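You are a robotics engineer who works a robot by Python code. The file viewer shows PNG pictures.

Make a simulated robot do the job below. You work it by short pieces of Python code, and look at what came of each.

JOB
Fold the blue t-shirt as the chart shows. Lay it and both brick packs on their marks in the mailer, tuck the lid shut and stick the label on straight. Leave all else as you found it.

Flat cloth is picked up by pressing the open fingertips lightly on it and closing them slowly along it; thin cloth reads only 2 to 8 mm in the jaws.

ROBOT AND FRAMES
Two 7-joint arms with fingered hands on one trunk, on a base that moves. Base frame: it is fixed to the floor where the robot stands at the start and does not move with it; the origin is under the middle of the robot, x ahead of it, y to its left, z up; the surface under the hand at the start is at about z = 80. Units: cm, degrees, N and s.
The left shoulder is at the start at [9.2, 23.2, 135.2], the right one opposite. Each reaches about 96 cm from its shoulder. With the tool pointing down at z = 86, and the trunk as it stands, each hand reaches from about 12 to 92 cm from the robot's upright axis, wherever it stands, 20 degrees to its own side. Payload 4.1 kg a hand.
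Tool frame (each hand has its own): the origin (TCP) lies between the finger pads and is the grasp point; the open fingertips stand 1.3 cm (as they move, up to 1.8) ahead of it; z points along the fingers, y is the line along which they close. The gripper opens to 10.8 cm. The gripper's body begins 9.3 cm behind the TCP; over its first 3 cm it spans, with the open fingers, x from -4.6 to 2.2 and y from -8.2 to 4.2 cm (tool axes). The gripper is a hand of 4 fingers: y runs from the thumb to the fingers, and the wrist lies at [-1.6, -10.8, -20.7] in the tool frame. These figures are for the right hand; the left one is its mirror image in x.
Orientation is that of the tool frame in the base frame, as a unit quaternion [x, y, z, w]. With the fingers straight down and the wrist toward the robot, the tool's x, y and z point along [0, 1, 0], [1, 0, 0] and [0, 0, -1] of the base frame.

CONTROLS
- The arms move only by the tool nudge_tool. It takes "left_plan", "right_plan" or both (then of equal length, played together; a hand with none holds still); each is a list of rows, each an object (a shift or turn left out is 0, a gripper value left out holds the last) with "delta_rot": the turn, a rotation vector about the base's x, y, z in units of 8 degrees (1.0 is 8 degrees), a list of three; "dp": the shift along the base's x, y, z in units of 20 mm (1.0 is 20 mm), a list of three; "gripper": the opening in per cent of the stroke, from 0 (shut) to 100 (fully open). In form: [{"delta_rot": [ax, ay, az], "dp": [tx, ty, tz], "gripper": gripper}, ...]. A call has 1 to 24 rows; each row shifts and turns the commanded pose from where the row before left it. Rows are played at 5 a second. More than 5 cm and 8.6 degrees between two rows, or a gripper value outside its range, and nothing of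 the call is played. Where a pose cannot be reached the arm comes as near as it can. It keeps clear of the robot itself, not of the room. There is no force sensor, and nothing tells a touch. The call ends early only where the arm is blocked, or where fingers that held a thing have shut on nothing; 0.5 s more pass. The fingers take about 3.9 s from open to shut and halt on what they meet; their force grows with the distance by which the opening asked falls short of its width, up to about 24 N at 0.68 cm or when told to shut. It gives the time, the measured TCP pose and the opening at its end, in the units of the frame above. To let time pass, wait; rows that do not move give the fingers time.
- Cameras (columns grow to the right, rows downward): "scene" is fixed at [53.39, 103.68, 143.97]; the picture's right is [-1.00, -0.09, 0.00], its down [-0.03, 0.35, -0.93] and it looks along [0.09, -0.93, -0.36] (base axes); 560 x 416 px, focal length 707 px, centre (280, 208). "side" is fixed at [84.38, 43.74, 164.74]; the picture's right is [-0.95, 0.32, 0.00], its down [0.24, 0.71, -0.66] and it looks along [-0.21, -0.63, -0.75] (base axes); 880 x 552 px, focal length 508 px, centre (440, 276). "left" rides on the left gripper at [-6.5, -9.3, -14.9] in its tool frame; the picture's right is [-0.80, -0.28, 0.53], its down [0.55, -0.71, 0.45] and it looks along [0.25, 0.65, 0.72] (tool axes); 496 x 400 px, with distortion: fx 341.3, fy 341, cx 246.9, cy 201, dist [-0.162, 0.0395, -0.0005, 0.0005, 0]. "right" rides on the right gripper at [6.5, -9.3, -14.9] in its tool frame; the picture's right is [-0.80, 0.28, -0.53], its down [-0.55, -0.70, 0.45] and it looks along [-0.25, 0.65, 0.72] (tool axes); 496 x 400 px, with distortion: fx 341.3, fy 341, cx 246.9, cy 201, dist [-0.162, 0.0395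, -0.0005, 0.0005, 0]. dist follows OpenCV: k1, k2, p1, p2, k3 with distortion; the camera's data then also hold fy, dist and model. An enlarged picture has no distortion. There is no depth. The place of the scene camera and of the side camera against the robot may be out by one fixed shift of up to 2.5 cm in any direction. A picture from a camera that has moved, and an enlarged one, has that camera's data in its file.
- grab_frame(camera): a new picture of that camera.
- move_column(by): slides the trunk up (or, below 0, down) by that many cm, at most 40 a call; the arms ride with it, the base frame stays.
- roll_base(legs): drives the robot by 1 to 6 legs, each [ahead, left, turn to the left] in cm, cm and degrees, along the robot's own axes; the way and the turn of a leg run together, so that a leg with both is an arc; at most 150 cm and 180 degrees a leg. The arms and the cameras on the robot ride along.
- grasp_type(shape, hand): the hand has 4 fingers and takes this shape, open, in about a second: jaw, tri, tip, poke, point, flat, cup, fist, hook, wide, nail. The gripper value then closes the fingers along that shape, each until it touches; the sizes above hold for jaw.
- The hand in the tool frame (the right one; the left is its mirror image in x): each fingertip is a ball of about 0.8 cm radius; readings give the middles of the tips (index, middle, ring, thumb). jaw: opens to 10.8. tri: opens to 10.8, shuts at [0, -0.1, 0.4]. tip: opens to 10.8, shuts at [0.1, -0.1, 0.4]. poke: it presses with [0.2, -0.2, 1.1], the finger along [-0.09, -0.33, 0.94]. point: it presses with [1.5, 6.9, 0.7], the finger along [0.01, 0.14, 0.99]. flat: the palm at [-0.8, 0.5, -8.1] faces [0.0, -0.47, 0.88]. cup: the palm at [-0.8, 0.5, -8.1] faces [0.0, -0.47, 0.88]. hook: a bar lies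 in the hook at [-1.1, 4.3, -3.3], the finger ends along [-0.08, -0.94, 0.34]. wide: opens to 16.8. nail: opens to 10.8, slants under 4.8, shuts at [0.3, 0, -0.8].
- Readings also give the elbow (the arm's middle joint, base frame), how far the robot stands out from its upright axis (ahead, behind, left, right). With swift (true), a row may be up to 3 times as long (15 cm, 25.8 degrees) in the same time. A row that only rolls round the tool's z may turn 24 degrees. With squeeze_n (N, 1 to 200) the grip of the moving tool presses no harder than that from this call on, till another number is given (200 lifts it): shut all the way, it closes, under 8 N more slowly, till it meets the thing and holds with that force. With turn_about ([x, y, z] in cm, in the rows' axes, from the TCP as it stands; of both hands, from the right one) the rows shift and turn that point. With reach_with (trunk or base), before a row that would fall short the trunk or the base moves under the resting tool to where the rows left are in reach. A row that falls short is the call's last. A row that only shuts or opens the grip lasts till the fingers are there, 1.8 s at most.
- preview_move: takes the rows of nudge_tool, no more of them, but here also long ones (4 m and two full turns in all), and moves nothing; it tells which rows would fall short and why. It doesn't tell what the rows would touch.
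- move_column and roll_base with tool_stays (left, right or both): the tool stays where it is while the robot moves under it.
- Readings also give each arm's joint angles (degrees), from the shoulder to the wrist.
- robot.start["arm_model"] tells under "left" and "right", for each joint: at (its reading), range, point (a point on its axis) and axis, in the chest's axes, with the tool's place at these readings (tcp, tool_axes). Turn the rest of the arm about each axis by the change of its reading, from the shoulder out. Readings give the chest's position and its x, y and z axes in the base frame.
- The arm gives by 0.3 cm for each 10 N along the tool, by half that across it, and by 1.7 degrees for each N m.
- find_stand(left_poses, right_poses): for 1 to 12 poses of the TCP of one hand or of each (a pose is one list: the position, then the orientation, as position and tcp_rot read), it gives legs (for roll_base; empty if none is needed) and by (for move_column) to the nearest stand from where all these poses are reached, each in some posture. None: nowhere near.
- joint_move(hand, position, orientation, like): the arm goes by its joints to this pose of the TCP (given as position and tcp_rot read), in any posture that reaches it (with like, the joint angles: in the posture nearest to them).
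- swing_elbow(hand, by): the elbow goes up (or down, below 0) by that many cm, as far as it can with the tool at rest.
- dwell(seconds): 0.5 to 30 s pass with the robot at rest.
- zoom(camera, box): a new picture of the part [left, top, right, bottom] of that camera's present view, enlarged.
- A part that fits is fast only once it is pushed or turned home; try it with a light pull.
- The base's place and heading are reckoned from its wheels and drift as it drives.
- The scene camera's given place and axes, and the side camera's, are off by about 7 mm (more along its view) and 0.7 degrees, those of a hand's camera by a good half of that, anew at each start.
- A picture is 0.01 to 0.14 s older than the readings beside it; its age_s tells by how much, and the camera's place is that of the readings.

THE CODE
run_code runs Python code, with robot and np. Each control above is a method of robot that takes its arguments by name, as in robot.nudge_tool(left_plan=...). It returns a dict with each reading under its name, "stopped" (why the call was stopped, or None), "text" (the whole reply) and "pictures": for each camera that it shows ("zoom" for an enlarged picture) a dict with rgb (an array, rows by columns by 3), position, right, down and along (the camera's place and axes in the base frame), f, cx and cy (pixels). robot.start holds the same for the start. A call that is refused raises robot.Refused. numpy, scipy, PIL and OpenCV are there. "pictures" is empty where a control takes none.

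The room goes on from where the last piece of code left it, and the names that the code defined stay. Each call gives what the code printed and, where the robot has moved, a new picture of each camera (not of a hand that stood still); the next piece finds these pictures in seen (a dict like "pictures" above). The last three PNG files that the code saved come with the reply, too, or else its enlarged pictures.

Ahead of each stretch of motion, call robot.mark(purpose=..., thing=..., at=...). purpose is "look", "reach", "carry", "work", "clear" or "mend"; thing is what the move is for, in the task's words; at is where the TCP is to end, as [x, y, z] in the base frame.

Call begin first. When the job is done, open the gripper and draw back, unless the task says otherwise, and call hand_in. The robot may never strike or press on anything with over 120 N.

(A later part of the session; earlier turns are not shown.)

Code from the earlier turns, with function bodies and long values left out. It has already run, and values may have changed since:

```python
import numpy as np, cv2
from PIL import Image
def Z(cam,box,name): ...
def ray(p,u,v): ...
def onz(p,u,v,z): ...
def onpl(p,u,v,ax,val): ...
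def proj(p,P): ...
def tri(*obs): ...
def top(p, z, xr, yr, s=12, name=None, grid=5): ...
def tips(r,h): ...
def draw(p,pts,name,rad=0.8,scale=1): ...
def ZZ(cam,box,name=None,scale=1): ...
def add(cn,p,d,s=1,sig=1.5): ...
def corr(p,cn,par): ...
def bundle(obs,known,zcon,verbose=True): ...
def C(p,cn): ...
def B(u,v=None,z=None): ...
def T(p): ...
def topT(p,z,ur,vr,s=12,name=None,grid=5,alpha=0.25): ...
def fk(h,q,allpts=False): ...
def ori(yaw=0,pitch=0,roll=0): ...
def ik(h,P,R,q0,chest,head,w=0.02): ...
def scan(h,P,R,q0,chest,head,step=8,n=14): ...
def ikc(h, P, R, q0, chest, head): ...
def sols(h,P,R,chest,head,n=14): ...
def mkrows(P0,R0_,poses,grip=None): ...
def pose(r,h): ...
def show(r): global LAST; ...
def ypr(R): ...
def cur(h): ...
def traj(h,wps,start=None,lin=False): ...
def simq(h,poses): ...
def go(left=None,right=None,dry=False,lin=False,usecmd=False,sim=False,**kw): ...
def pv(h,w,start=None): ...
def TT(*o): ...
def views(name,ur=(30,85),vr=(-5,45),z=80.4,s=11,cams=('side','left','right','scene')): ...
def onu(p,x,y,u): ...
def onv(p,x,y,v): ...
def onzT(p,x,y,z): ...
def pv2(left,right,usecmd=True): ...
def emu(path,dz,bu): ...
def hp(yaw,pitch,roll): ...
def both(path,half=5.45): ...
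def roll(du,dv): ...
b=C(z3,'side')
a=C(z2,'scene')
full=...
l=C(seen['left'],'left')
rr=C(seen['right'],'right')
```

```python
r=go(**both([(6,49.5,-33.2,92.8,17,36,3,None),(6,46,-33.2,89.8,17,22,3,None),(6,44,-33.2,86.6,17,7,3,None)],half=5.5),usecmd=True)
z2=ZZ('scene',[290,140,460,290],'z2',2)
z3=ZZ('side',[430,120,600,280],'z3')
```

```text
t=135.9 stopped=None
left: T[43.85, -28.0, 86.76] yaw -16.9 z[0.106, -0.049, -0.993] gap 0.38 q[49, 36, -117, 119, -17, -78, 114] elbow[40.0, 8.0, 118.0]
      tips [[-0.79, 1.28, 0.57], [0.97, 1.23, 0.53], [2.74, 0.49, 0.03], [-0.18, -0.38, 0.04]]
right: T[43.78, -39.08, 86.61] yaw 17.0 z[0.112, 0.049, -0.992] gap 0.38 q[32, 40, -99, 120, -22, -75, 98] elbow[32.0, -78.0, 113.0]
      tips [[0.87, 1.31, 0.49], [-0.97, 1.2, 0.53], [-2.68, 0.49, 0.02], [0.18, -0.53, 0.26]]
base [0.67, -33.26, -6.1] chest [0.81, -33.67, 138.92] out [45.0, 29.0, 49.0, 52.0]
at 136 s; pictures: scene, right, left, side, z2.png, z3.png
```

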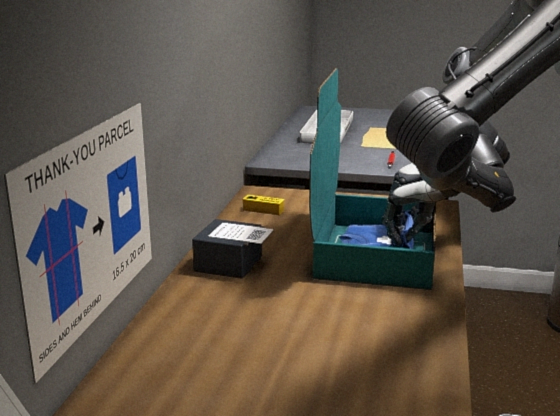

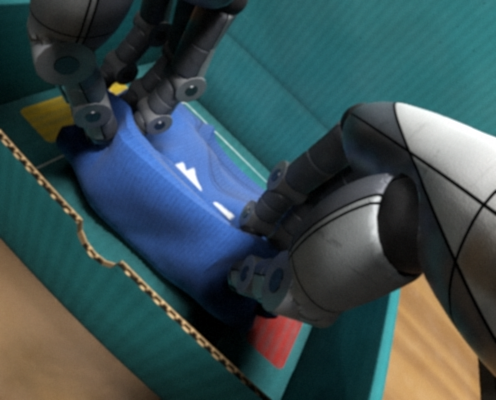

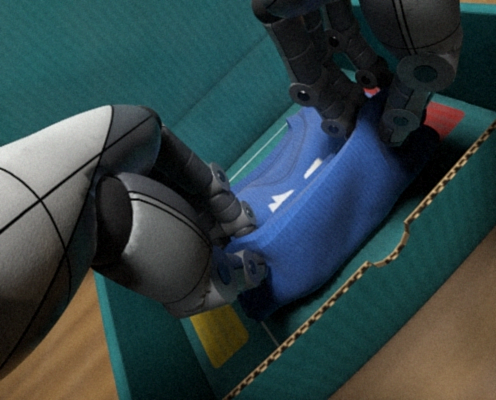

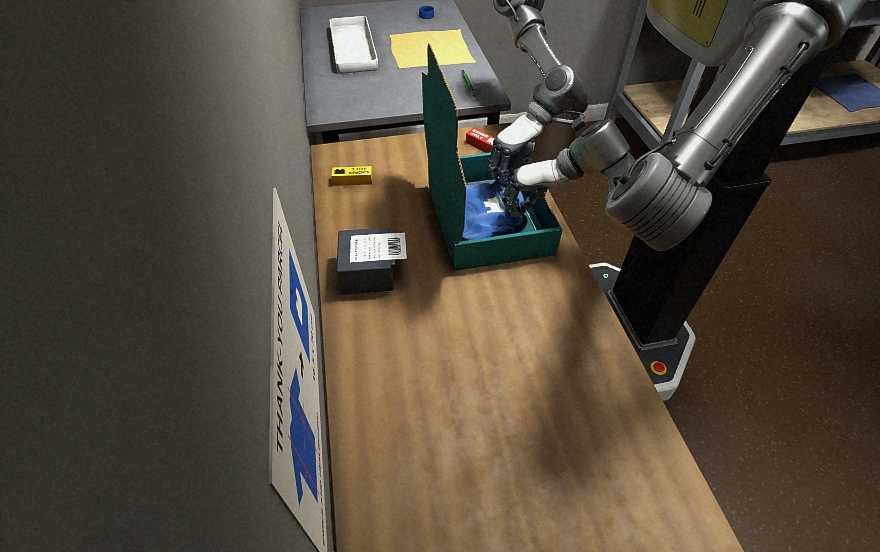

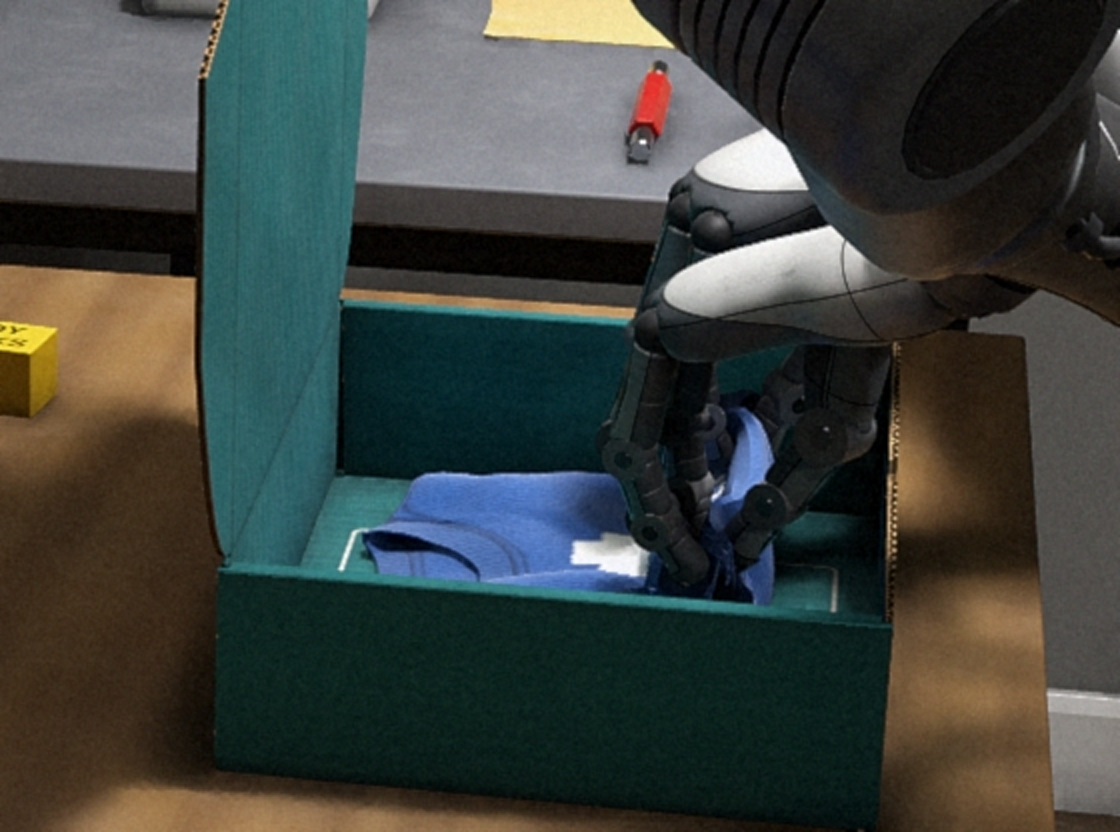

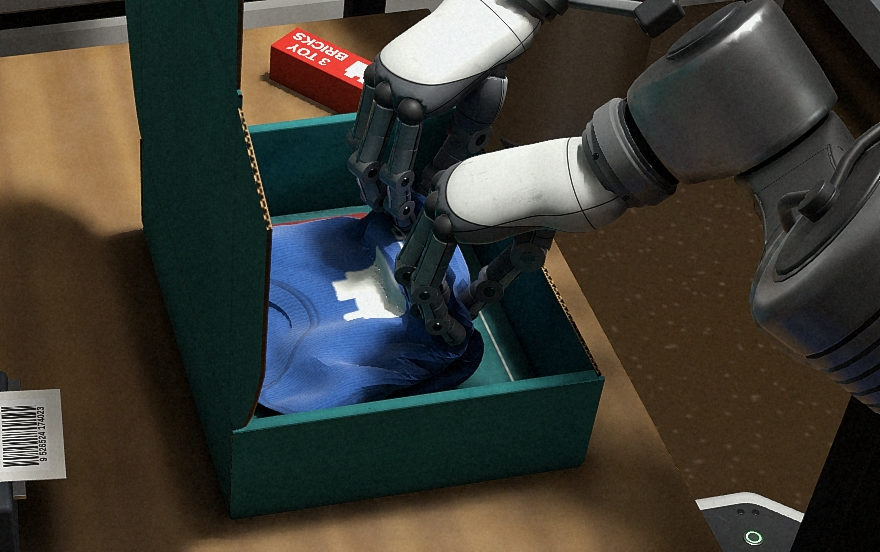

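```python
b=C(z3,'side');a=C(z2,'scene');l=C(seen['left'],'left');rr=C(seen['right'],'right')
print('collar tip R',TT((a,182,268),(l,288,121)))
for z in(82,83,84): print(z,'right edge',onzT(a,250,236,z).round(1),onzT(b,310,222,z).round(1),onzT(l,305,108,z).round(1))
print('left edge side',[onzT(b,x,y,81.5).round(1) for x,y in((280,413),(440,392),(482,350))])
print('thumb joint outer',onv(a,438,216,-27).round(1),onv(a,410,232,-27).round(1),onv(a,392,252,-27).round(1),onv(a,445,180,-27).round(1))
print('white lines from hand cams',[onzT(l,x,y,80.28).round(2) for x,y in((272,335),(260,150))],[onzT(rr,x,y,80.28).round(2) for x,y in((48,163),(240,158))])
print('wall top',[onzT(l,x,y,87.9).round(2) for x,y in((240,386),(340,292),(490,130))],[onzT(rr,x,y,87.9).round(2) for x,y in((5,140),(150,290),(262,398))])
print('yellow',[onzT(l,x,y,80.28).round(2) for x,y in((216,369),(249,338))],'red',[onzT(rr,x,y,80.28).round(2) for x,y in((281,370),(250,342))])
z1=ZZ('left',[180,60,496,400],'z1',2)
```

```text
collar tip R (array([ 58.34, -38.69,  81.37]), [0.01, 0.01])
82 right edge [ 53.5 -45.3  82. ] [ 49.4 -44.7  82. ] [ 57.  -40.4  82. ]
83 right edge [ 53.3 -42.8  83. ] [ 49.7 -43.5  83. ] [ 55.6 -39.9  83. ]
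84 right edge [ 53.1 -40.3  84. ] [ 50.1 -42.3  84. ] [ 54.2 -39.4  84. ]
left edge side [array([ 56.1, -26.3,  81.5]), array([ 45.1, -26.1,  81.5]), array([ 41.1, -29.5,  81.5])]
thumb joint outer [ 38.4 -27.   92. ] [ 40.3 -27.   90.6] [ 41.5 -27.   89. ] [ 38.1 -27.   94.8]
white lines from hand cams [array([ 43.55, -25.18,  80.28]), array([ 59.73, -34.93,  80.28])] [array([ 43.39, -25.06,  80.28]), array([ 59.52, -33.02,  80.28])]
wall top [array([ 38.17, -24.89,  87.9 ]), array([ 38.15, -30.65,  87.9 ]), array([ 38.18, -40.16,  87.9 ])] [array([ 38.01, -27.48,  87.9 ]), array([ 38.18, -36.07,  87.9 ]), array([ 38.07, -42.36,  87.9 ])]
yellow [array([ 44.64, -20.28,  80.28]), array([ 44.65, -23.67,  80.28])] red [array([ 44.84, -46.61,  80.28]), array([ 44.8 , -43.52,  80.28])]
at 136 s; pictures: z1.png
```

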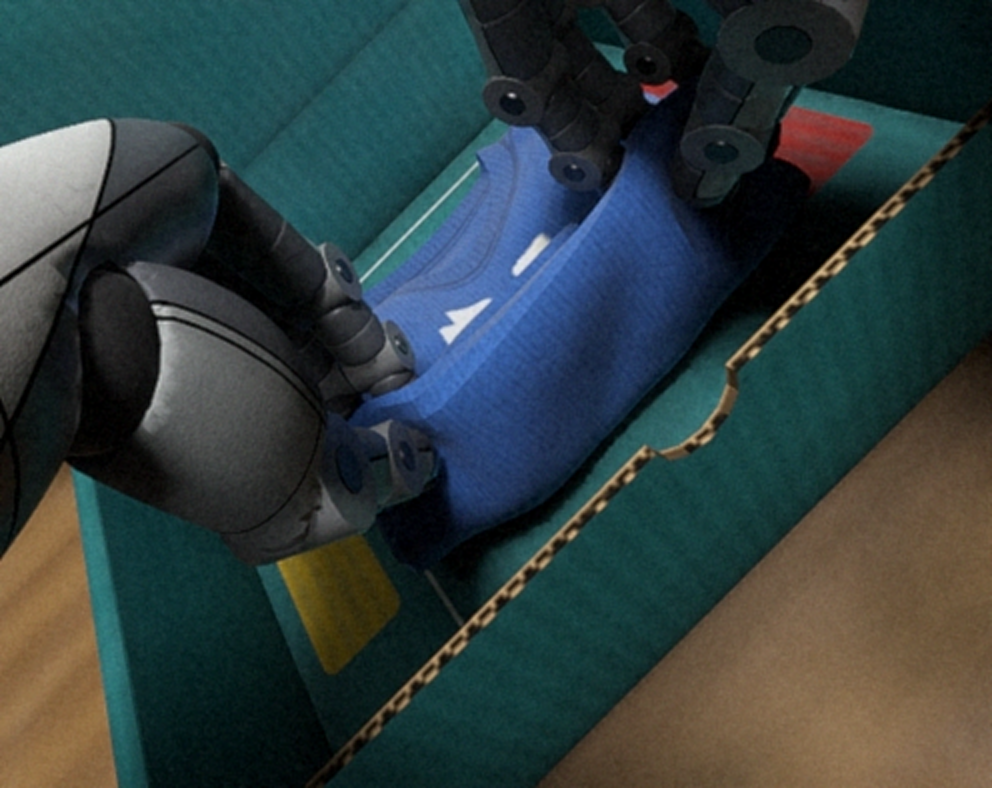

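```python
robot.mark(purpose='clear',thing='folded blue t-shirt',at=B(42,-27.3,95).round(1).tolist())
r=go(**both([(5,42.9,-32.8,84.6,17,7,3,0),(4,42.7,-32.8,85.3,17,7,3,16),(3,42.3,-32.8,87.2,17,7,3,28),(6,42.0,-32.8,95,17,7,3,40)],half=5.5),usecmd=True)
z2=ZZ('scene',[290,140,460,290],'z2',2)
z3=ZZ('side',[430,120,600,280],'z3')
```

```text
t=140.0 stopped=None
left: T[41.91, -27.56, 95.13] yaw -16.9 z[0.106, -0.049, -0.993] gap 4.29 q[53, 39, -116, 135, -13, -89, 111] elbow[41.0, 9.0, 121.0]
      tips [[-0.89, 2.9, 0.32], [0.91, 2.92, 0.42], [2.78, 3.05, -0.01], [0.2, -3.01, 0.34]]
right: T[41.73, -38.64, 95.01] yaw 17.0 z[0.112, 0.052, -0.992] gap 4.24 q[34, 41, -98, 135, -18, -88, 93] elbow[34.0, -78.0, 114.0]
      tips [[0.78, 2.88, 0.41], [-1.04, 2.9, 0.42], [-2.73, 2.99, -0.01], [-0.3, -2.96, 0.31]]
base [0.67, -33.26, -6.1] chest [0.81, -33.67, 138.88] out [46.0, 29.0, 50.0, 52.0]
at 140 s; pictures: scene, right, left, side, z2.png, z3.png
```

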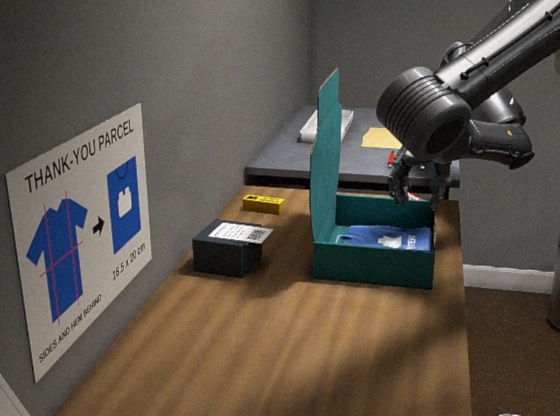

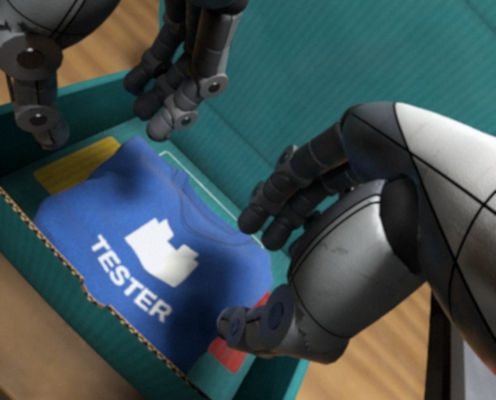

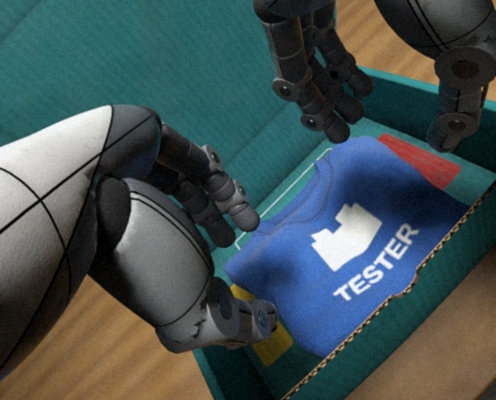

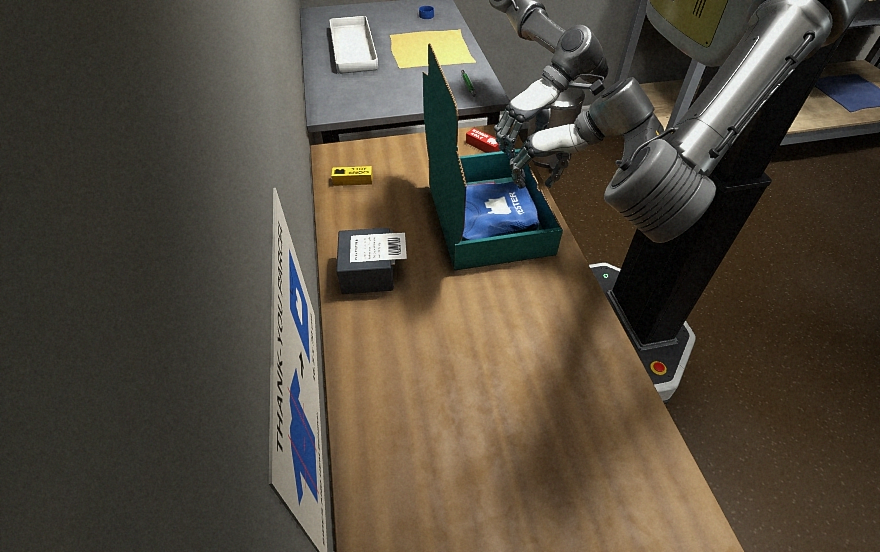

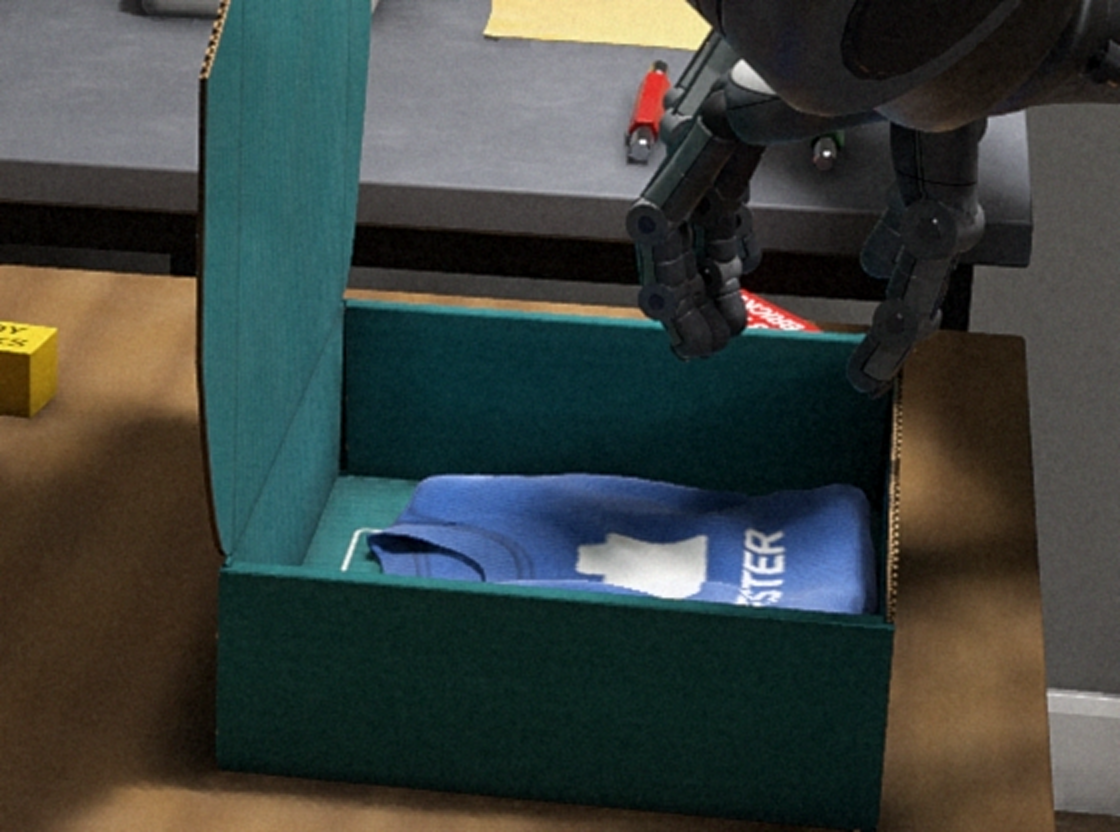

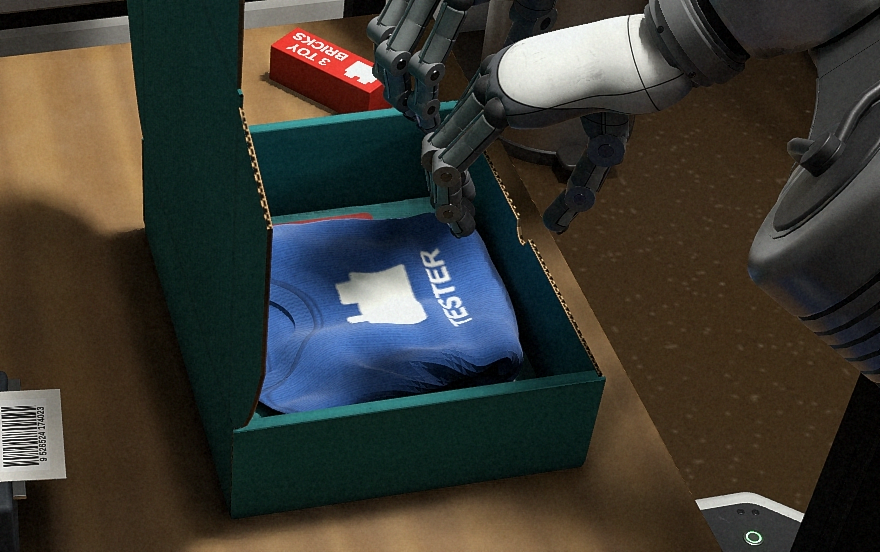

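```python
OFF=np.array([0.45,0.45,0.0])   # reading frame minus true (table axes)
def CH(p,cn):
    q=C(p,cn)
    if cn in('left','right'): q['position']=q['position']-B(OFF)
    return q
zl=CH(ZZ('left',[200,100,496,400],'z1',2),'left'); zr=CH(ZZ('right',[0,100,300,400],'z2',2),'right')
ims=[]
for z in(80.3,83):
    row=[topT(CH(robot.grab_frame(camera=c)['pictures'][c],c),z,(34,64),(-50,-18),s=13) for c in('left','right','side')]
    ims.append(np.hstack(row))
Image.fromarray(np.vstack(ims)).save('z3.png')
```

```text
at 140 s; pictures: z1.png, z2.png, z3.png
```

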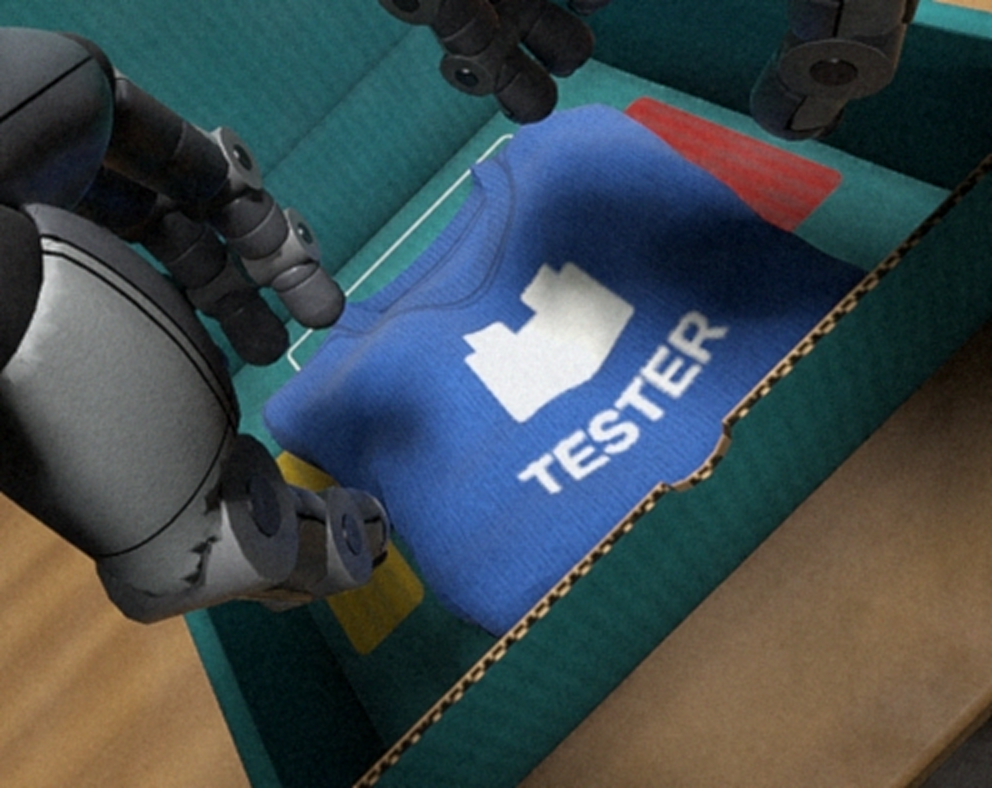

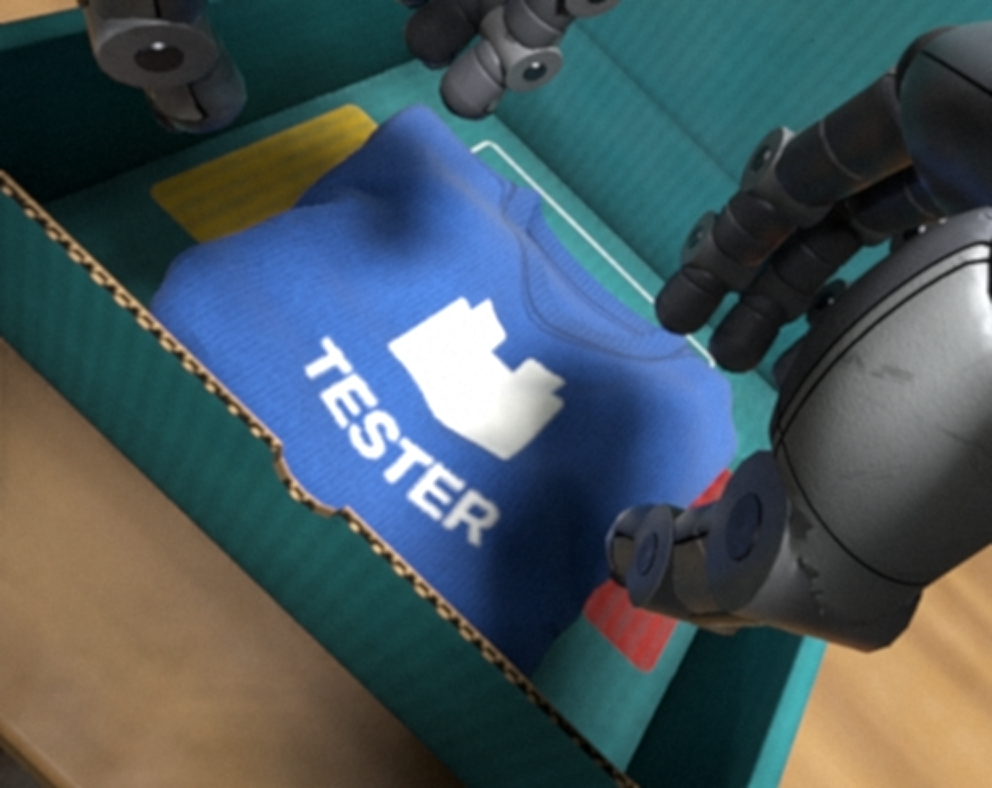

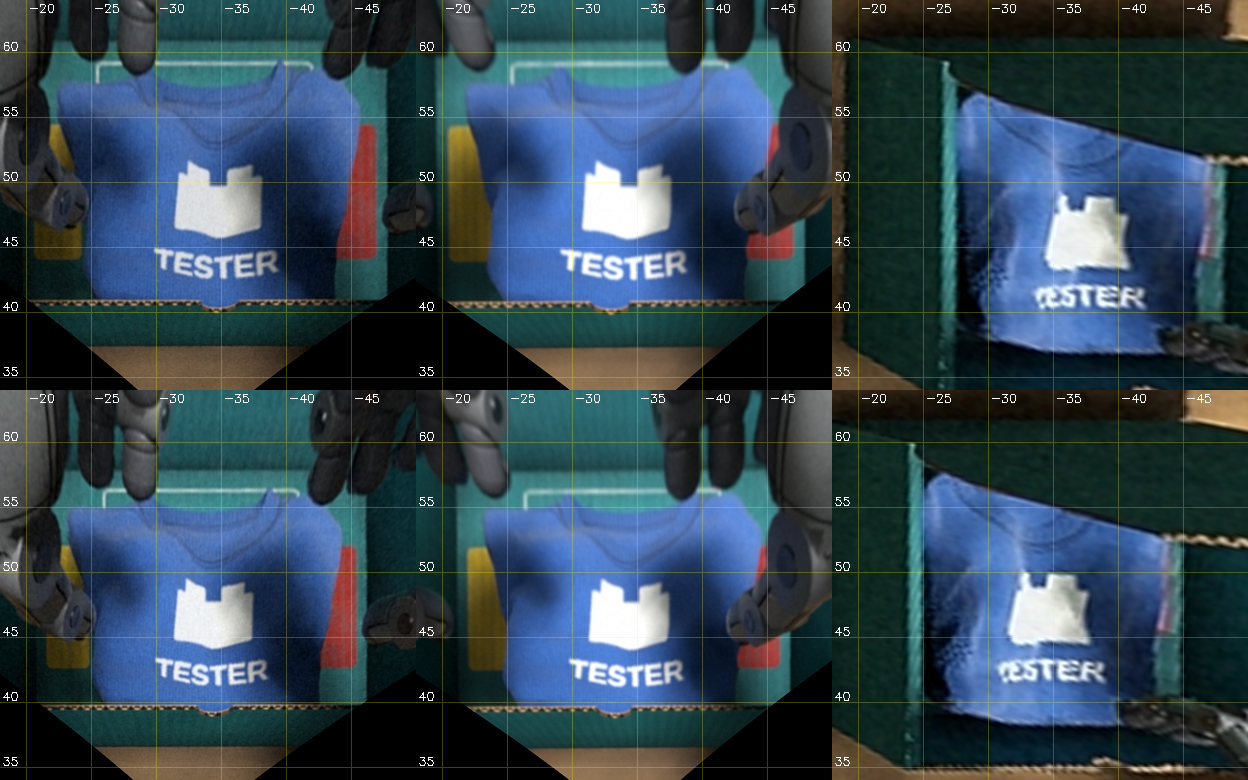

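```python
b=C(z3,'side');a=C(z2,'scene')
print('L shoulder corner',TT((zl,133,204),(zr,208,53)))
print('L shoulder corner w side',TT((zl,133,204),(zr,208,53),(b,262,404)))
print('R shoulder corner',TT((zl,270,59),(zr,360,187)),TT((zl,270,59),(a,212,239)))
print('collar R',TT((zl,236,85),(a,184,268)))
print('logo BL',TT((zl,260,210),(zr,195,173),(b,421,323)),'logo BR',TT((zl,317,154),(zr,253,230),(b,406,265)))
print('logo stud L',TT((zl,232,168),(zr,231,149),(b,347,321)),'R stud',TT((zl,271,132),(zr,266,180),(b,335,284)))
print('T',TT((zl,278,247),(zr,152,187),(b,469,322)))
# silhouettes of the two side edges, by ray intersections at several heights
for z in(82,83,84):
    print(z,'L(leftcam)',[onzT(zl,x/2,y/2,z).round(1)[:2].tolist() for x,y in((265,410),(285,450),(335,487),(425,585),(470,620))])
    print(z,'L(rightcam)',[onzT(zr,x/2,y/2,z).round(1)[:2].tolist() for x,y in((410,107),(370,140),(300,200),(190,248),(155,295))])
    print(z,'R(leftcam)',[onzT(zl,x/2,y/2,z).round(1)[:2].tolist() for x,y in((600,103),(680,150),(780,228),(860,268))])
    print(z,'R(rightcam)',[onzT(zr,x/2,y/2,z).round(1)[:2].tolist() for x,y in((735,440),(700,495),(585,605),(535,670))])
    print(z,'R(scene)',[onzT(a,x/2,y/2,z).round(1)[:2].tolist() for x,y in((430,476),(580,475),(750,493),(850,486))])
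print('front',[onzT(b,x,y,z).round(1) for x,y in((522,355),(510,300),(480,240)) for z in(82,83.5)])
```

```text
L shoulder corner (array([ 52.79, -24.16,  84.73]), [0.09, 0.09])
L shoulder corner w side (array([ 56.08, -23.89,  82.68]), [0.93, 1.41, 2.31])
R shoulder corner (array([ 53.23, -41.39,  85.35]), [0.2, 0.2]) (array([ 56.29, -42.74,  82.33]), [0.2, 0.2])
collar R (array([ 58.17, -39.08,  81.16]), [0.09, 0.09])
logo BL (array([ 44.93, -31.45,  82.88]), [0.02, 0.08, 0.07]) logo BR (array([ 44.52, -37.21,  83.36]), [0.07, 0.1, 0.16])
logo stud L (array([ 49.47, -32.15,  82.82]), [0.24, 0.87, 0.66]) R stud (array([ 49.35, -36.15,  82.9 ]), [0.57, 0.9, 0.5])
T (array([ 41.81, -30.51,  83.19]), [0.02, 0.1, 0.11])
82 L(leftcam) [[55.6, -23.3], [52.9, -23.1], [49.4, -24.0], [43.4, -24.7], [41.4, -25.3]]
82 L(rightcam) [[55.0, -22.7], [51.9, -23.4], [47.2, -24.5], [42.6, -24.2], [40.7, -25.2]]
82 R(leftcam) [[54.2, -44.7], [49.1, -44.2], [43.6, -43.0], [40.6, -43.0]]
82 R(rightcam) [[54.6, -44.6], [50.8, -44.5], [43.5, -43.0], [40.6, -42.8]]
82 R(scene) [[56.3, -44.2], [50.2, -45.7], [43.1, -45.1], [39.1, -46.8]]
83 L(leftcam) [[54.6, -23.6], [52.0, -23.3], [48.6, -24.3], [42.9, -25.0], [40.9, -25.5]]
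83 L(rightcam) [[54.1, -23.2], [51.0, -23.9], [46.5, -24.9], [42.1, -24.7], [40.2, -25.6]]
83 R(leftcam) [[53.3, -44.2], [48.4, -43.7], [43.0, -42.6], [40.1, -42.5]]
83 R(rightcam) [[53.6, -44.3], [50.0, -44.2], [43.0, -42.8], [40.2, -42.6]]
83 R(scene) [[56.1, -41.8], [50.0, -43.2], [43.1, -42.6], [39.1, -44.2]]
84 L(leftcam) [[53.6, -23.9], [51.1, -23.6], [47.9, -24.5], [42.4, -25.2], [40.4, -25.7]]
84 L(rightcam) [[53.1, -23.8], [50.2, -24.4], [45.8, -25.3], [41.6, -25.1], [39.8, -26.0]]
84 R(leftcam) [[52.4, -43.7], [47.6, -43.2], [42.5, -42.1], [39.7, -42.1]]
84 R(rightcam) [[52.7, -44.0], [49.2, -43.9], [42.4, -42.5], [39.8, -42.3]]
84 R(scene) [[55.8, -39.3], [49.8, -40.7], [43.0, -40.1], [39.1, -41.7]]
front [array([ 38.8, -27.9,  82. ]), array([ 39.6, -26.4,  83.5]), array([ 37.8, -33.5,  82. ]), array([ 38.6, -31.9,  83.5]), array([ 37.8, -40.2,  82. ]), array([ 38.6, -38.4,  83.5])]
at 140 s; pictures: none, as the robot has not moved
```

```python
def thumb_pose(h,P,yaw,pitch,g,roll=0):
    """TCP waypoint (reading frame) that puts the thumb tip's centre at true table point P"""
    s=1 if h=='left' else -1
    t=np.array([s*(-0.1+0.0085*g),-(0.85+0.0525*g),0.3])
    return list(np.array(P)+OFF-T(ori(yaw,pitch,roll).apply(t)))+[yaw,pitch,roll]
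robot.mark(purpose='mend',thing='blue t-shirt, spread shoulders',at=B(thumb_pose('left',[52.3,-22.5,81.8],-75,4,60)[:3]).round(1).tolist())
L=[(16,thumb_pose('left',[52.3,-22.5,90.5],-75,4,60),60)]
R_=[(16,thumb_pose('right',[52.0,-45.2,90.5],75,4,60),60)]
L2=[(2,thumb_pose('left',[52.3,-22.5,81.8],-75,4,60),60),(3,thumb_pose('left',[52.3,-26.5,82],-75,25,30),30)]
R2=[(2,thumb_pose('right',[52.0,-45.2,81.8],75,4,60),60),(3,thumb_pose('right',[52.0,-41.2,82],75,25,30),30)]
print(pv2(L+L2,R_+R2))
r=go(left=L,right=R_,usecmd=True)
zl=CH(ZZ('left',[200,100,496,400],'z1',2),'left'); zr=CH(ZZ('right',[0,100,300,400],'z2',2),'right')
z3=ZZ('scene',[290,100,480,290],'z3',2)
```

```text
every row is in reach

t=143.7 stopped=None
left: T[53.32, -26.23, 91.17] yaw -74.8 z[0.017, -0.066, -0.998] gap 6.37 q[70, 48, -119, 103, -20, -6, 88] elbow[45.0, 11.0, 133.0]
      tips [[-0.84, 3.93, 0.43], [0.96, 4.04, 0.37], [2.86, 3.97, 0.07], [0.4, -4.04, 0.33]]
right: T[52.84, -41.1, 91.02] yaw 74.6 z[0.019, 0.073, -0.997] gap 6.4 q[63, 53, -113, 110, 2, -12, 62] elbow[43.0, -80.0, 131.0]
      tips [[0.9, 3.9, 0.47], [-0.89, 3.96, 0.36], [-2.81, 4.02, -0.03], [-0.49, -3.98, 0.27]]
base [0.67, -33.26, -6.1] chest [0.95, -33.68, 138.9] out [54.0, 29.0, 52.0, 56.0]
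at 144 s; pictures: scene, right, left, side, z1.png, z2.png, z3.png
```

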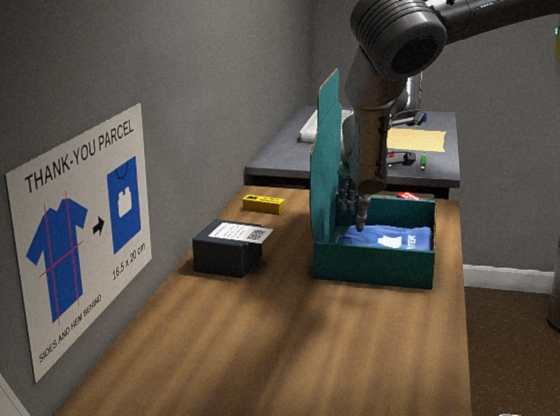

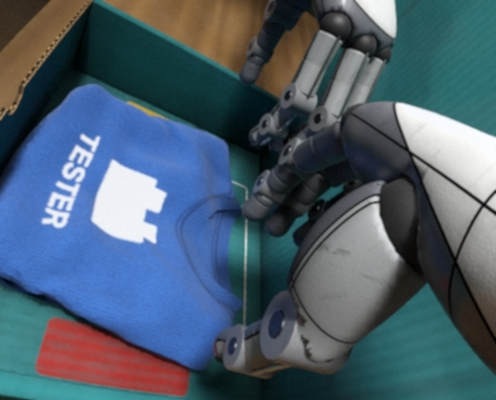

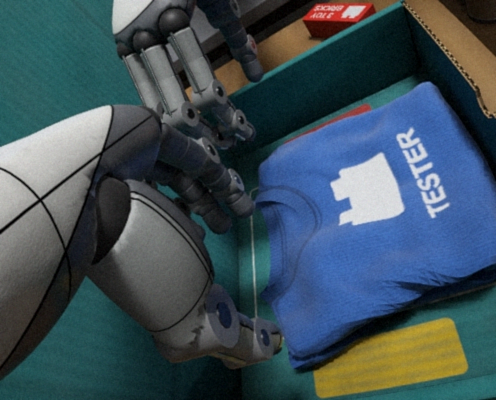

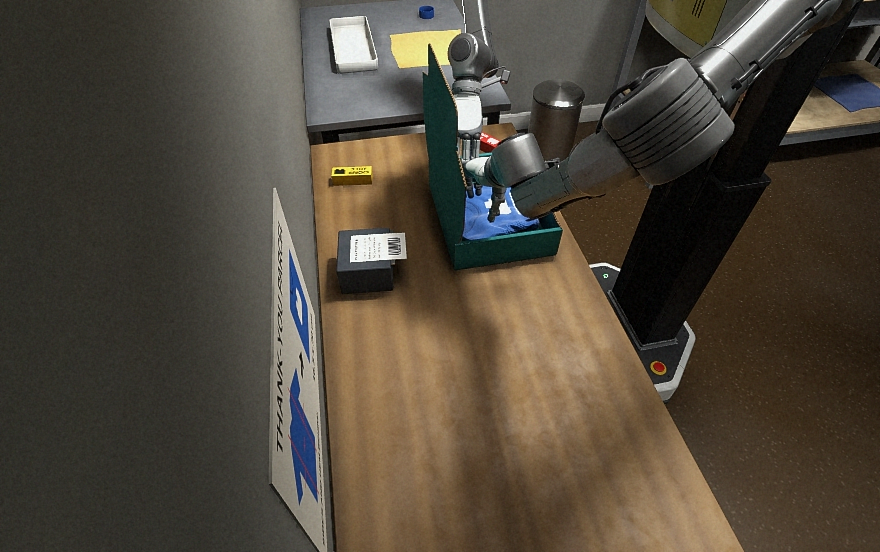

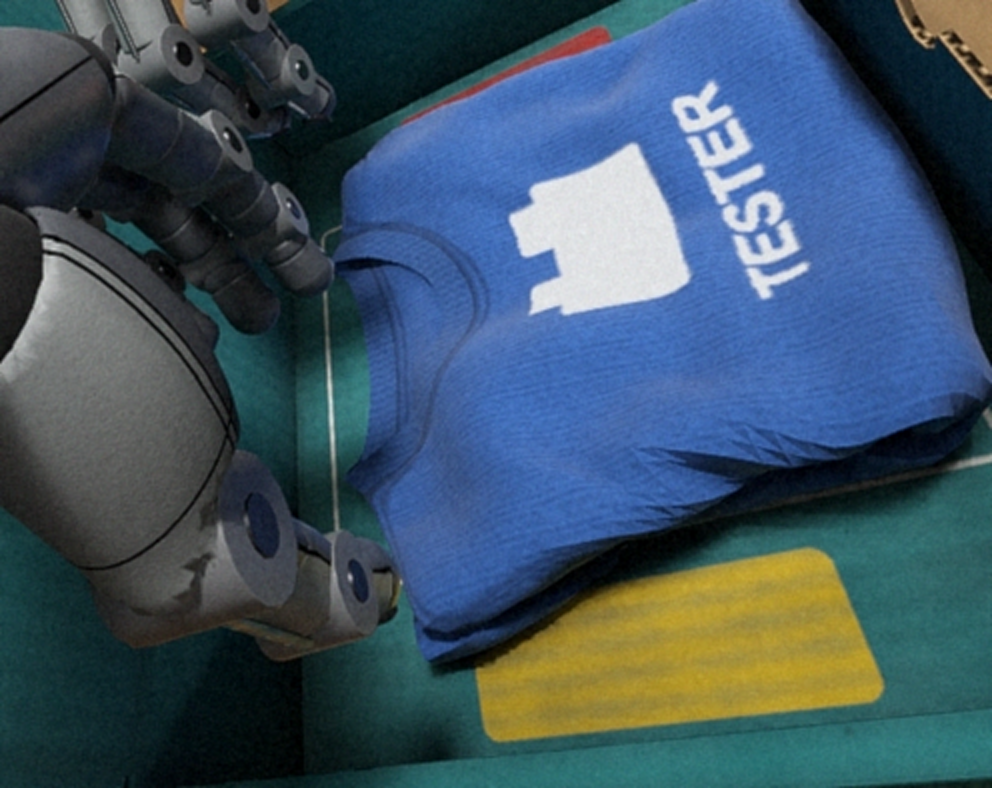

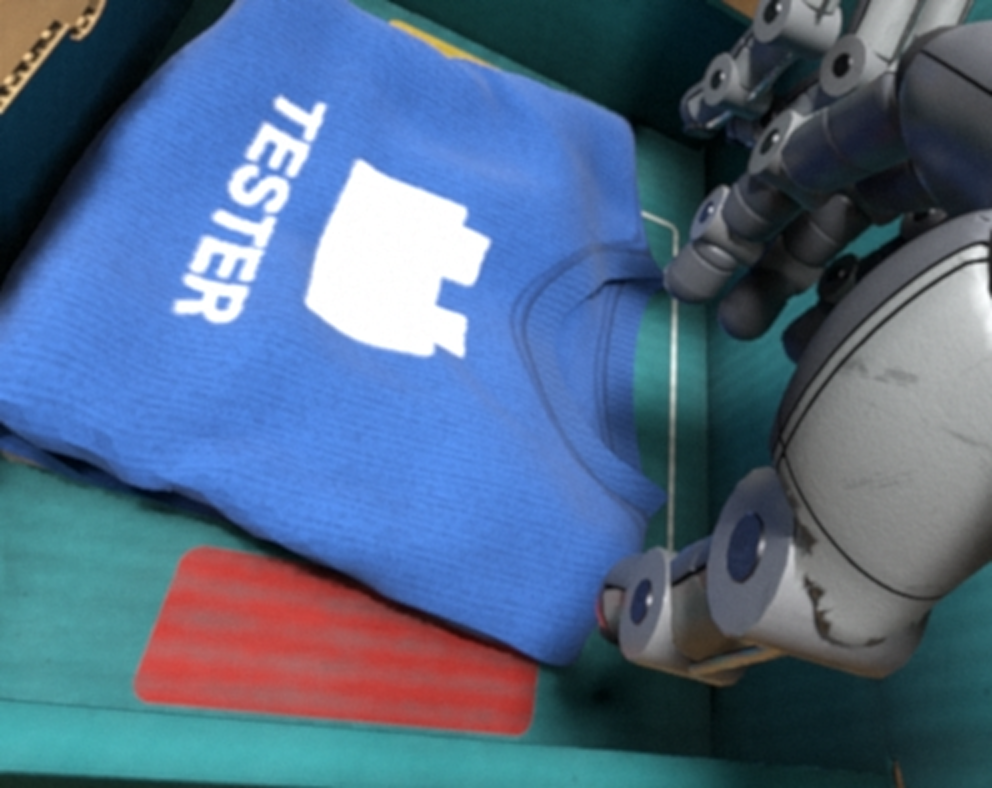

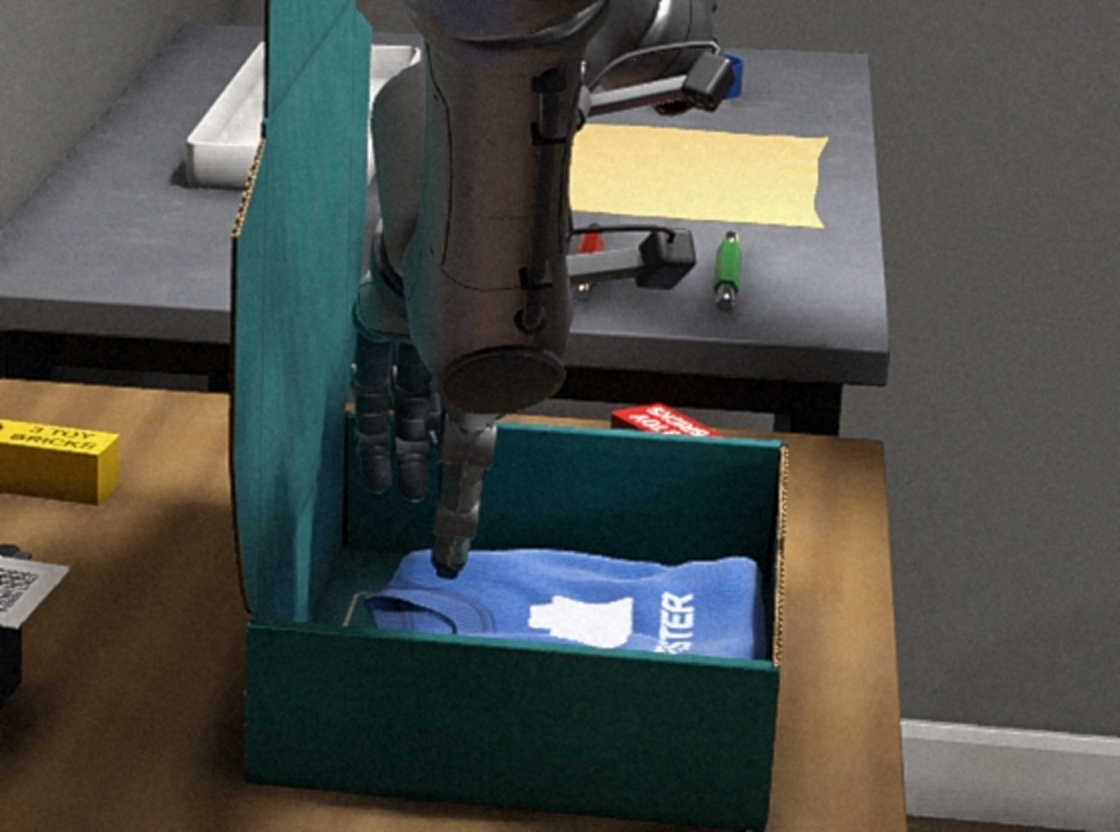

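```python
print('left wall inner top',[onzT(zl,x/2,y/2,87.9).round(2) for x,y in((500,772),(900,738))],'floor edge',onzT(zl,400,366,80.28).round(2))
print('right wall inner top',[onzT(zr,x/2,y/2,87.9).round(2) for x,y in((100,727),(600,752))],'floor edge',onzT(zr,50,352,80.28).round(2))
L=[(8,thumb_pose('left',[52.7,-22.9,81.4],-75,7,63),63),(12,thumb_pose('left',[52.7,-26.5,81.7],-75,20,26),26)]
R_=[(8,thumb_pose('right',[52.7,-44.8,81.4],75,7,63),63),(12,thumb_pose('right',[52.7,-41.2,81.7],75,20,26),26)]
r=go(left=L,right=R_,usecmd=True,lin=True)
zl=CH(ZZ('left',[200,100,496,400],'z1',2),'left'); zr=CH(ZZ('right',[0,100,300,400],'z2',2),'right')
```

```text
left wall inner top [array([ 50.91, -19.4 ,  87.9 ]), array([ 43.97, -19.4 ,  87.9 ])] floor edge [ 46.1  -20.22  80.28]
right wall inner top [array([ 43.58, -48.13,  87.9 ]), array([ 52.63, -47.84,  87.9 ])] floor edge [ 43.53 -47.01  80.28]
t=148.2 stopped=None
left: T[53.41, -28.19, 82.74] yaw -75.0 z[0.09, -0.326, -0.941] gap 2.05 q[35, 42, -85, 85, -25, 11, 66] elbow[33.0, 13.0, 115.0]
      tips [[-0.8, 1.47, 0.33], [1.0, 1.71, 0.32], [2.67, 1.67, 0.02], [-0.29, -0.58, -0.09]]
right: T[53.45, -39.14, 82.66] yaw 74.7 z[0.093, 0.337, -0.937] gap 2.65 q[34, 46, -87, 90, -5, 7, 47] elbow[34.0, -80.0, 116.0]
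      tips [[0.79, 1.47, 0.18], [-0.94, 1.9, 0.18], [-2.69, 1.93, -0.01], [0.16, -0.74, -0.05]]
base [0.67, -33.26, -6.1] chest [0.87, -33.67, 138.9] out [54.0, 29.0, 53.0, 55.0]
at 149 s; pictures: scene, right, left, side, z1.png, z2.png
```

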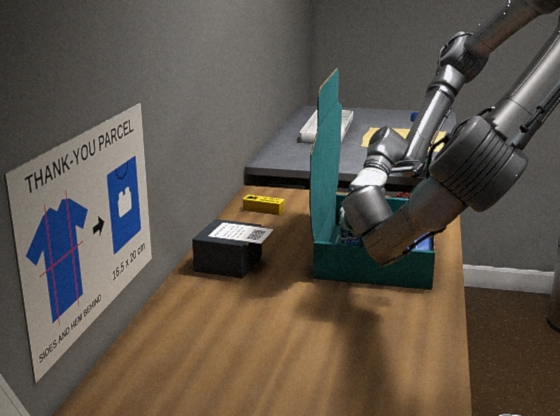

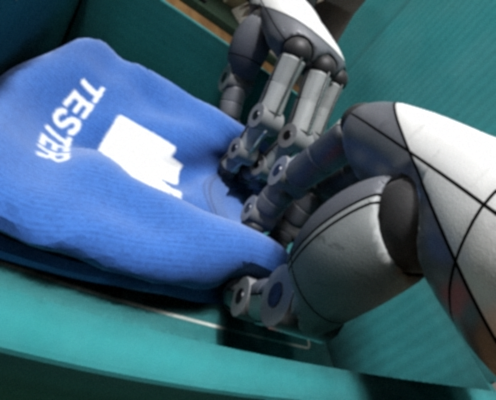

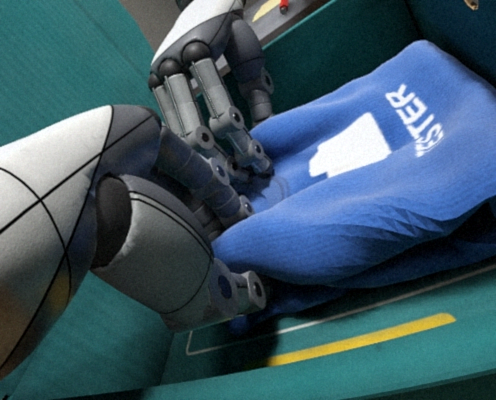

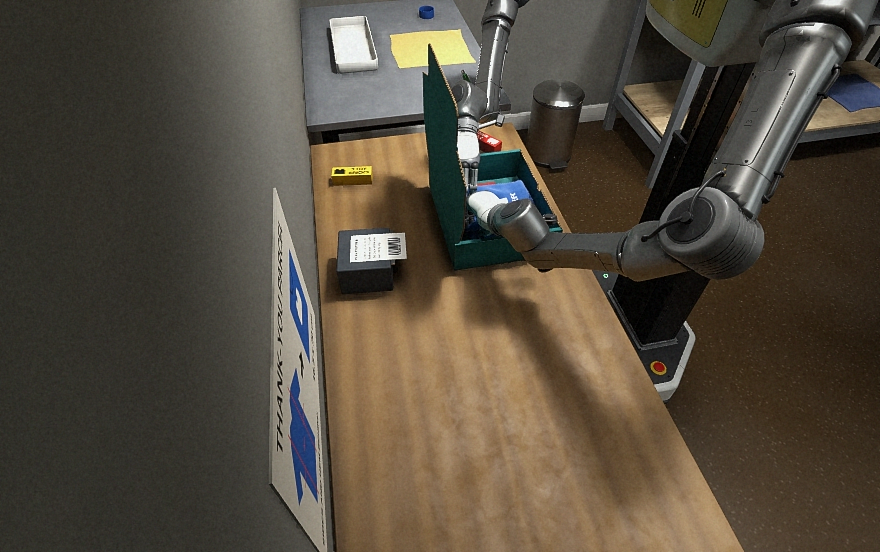

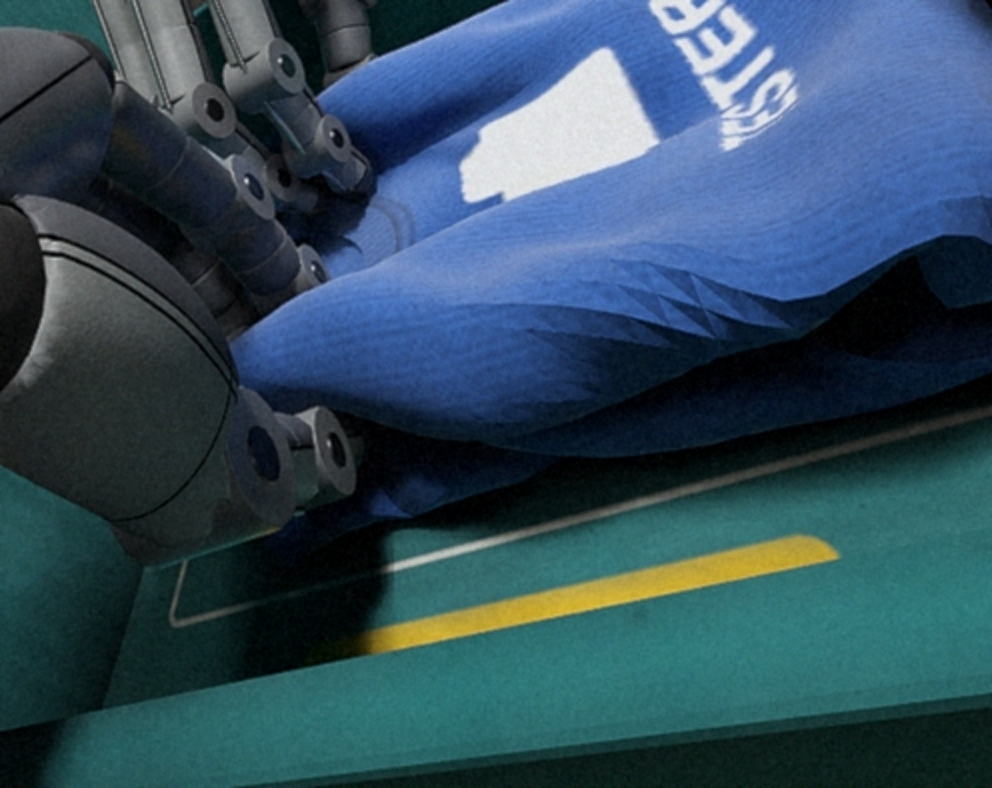

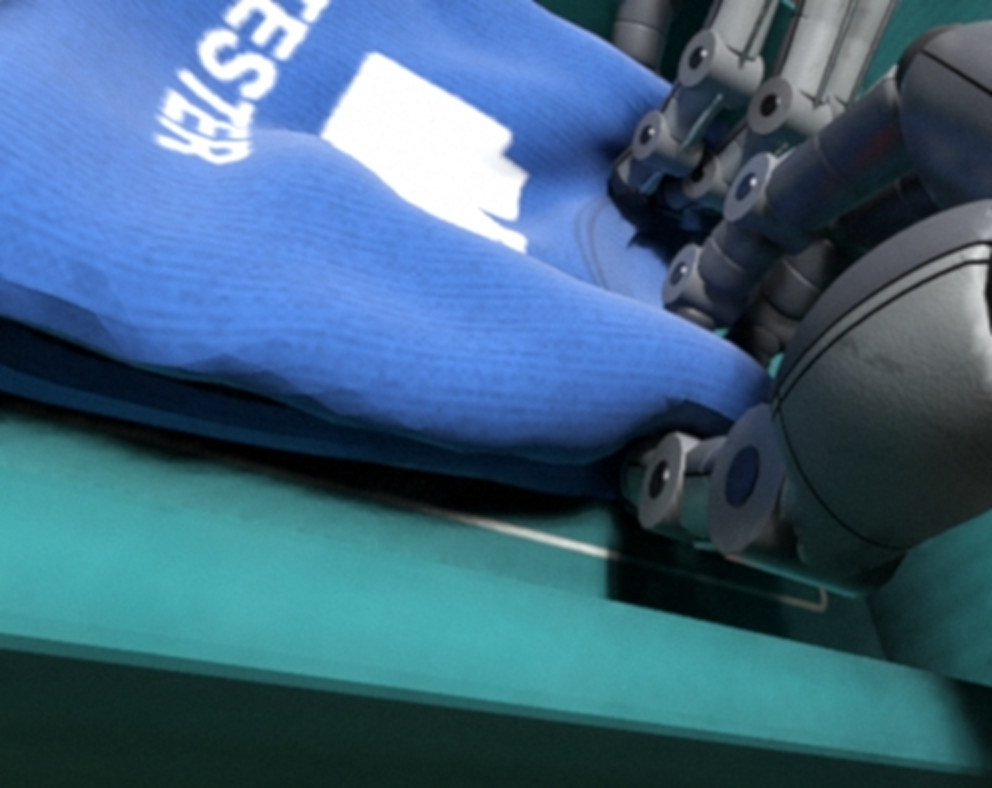

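```python
L=[(3,thumb_pose('left',[52.7,-26.2,82.6],-75,20,34),34),(7,thumb_pose('left',[52.7,-23.8,83.8],-75,14,56),56),(7,thumb_pose('left',[52.3,-23.2,90.5],-75,6,58),58)]
R_=[(3,thumb_pose('right',[52.7,-41.5,82.6],75,20,34),34),(7,thumb_pose('right',[52.7,-43.9,83.8],75,14,56),56),(7,thumb_pose('right',[52.3,-44.5,90.5],75,6,58),58)]
r=go(left=L,right=R_,usecmd=True)
zl=CH(ZZ('left',[200,100,496,400],'z1',2),'left'); zr=CH(ZZ('right',[0,100,300,400],'z2',2),'right')
z3=ZZ('scene',[290,170,450,290],'z3',2)
```

```text
t=153.1 stopped=None
left: T[53.2, -26.79, 91.22] yaw -74.9 z[0.031, -0.104, -0.994] gap 6.21 q[67, 48, -115, 104, -19, -6, 84] elbow[44.0, 12.0, 131.0]
      tips [[-0.93, 3.88, 0.41], [0.93, 3.88, 0.46], [2.79, 3.91, 0.02], [0.38, -3.91, 0.26]]
right: T[53.26, -40.6, 91.05] yaw 74.7 z[0.029, 0.106, -0.994] gap 6.18 q[61, 53, -110, 109, 2, -10, 60] elbow[43.0, -80.0, 130.0]
      tips [[0.88, 3.89, 0.44], [-1.01, 3.82, 0.28], [-2.85, 3.86, -0.01], [-0.38, -3.91, 0.3]]
base [0.67, -33.26, -6.1] chest [0.98, -33.69, 138.89] out [54.0, 29.0, 53.0, 56.0]
at 153 s; pictures: scene, right, left, side, z1.png, z2.png, z3.png
```

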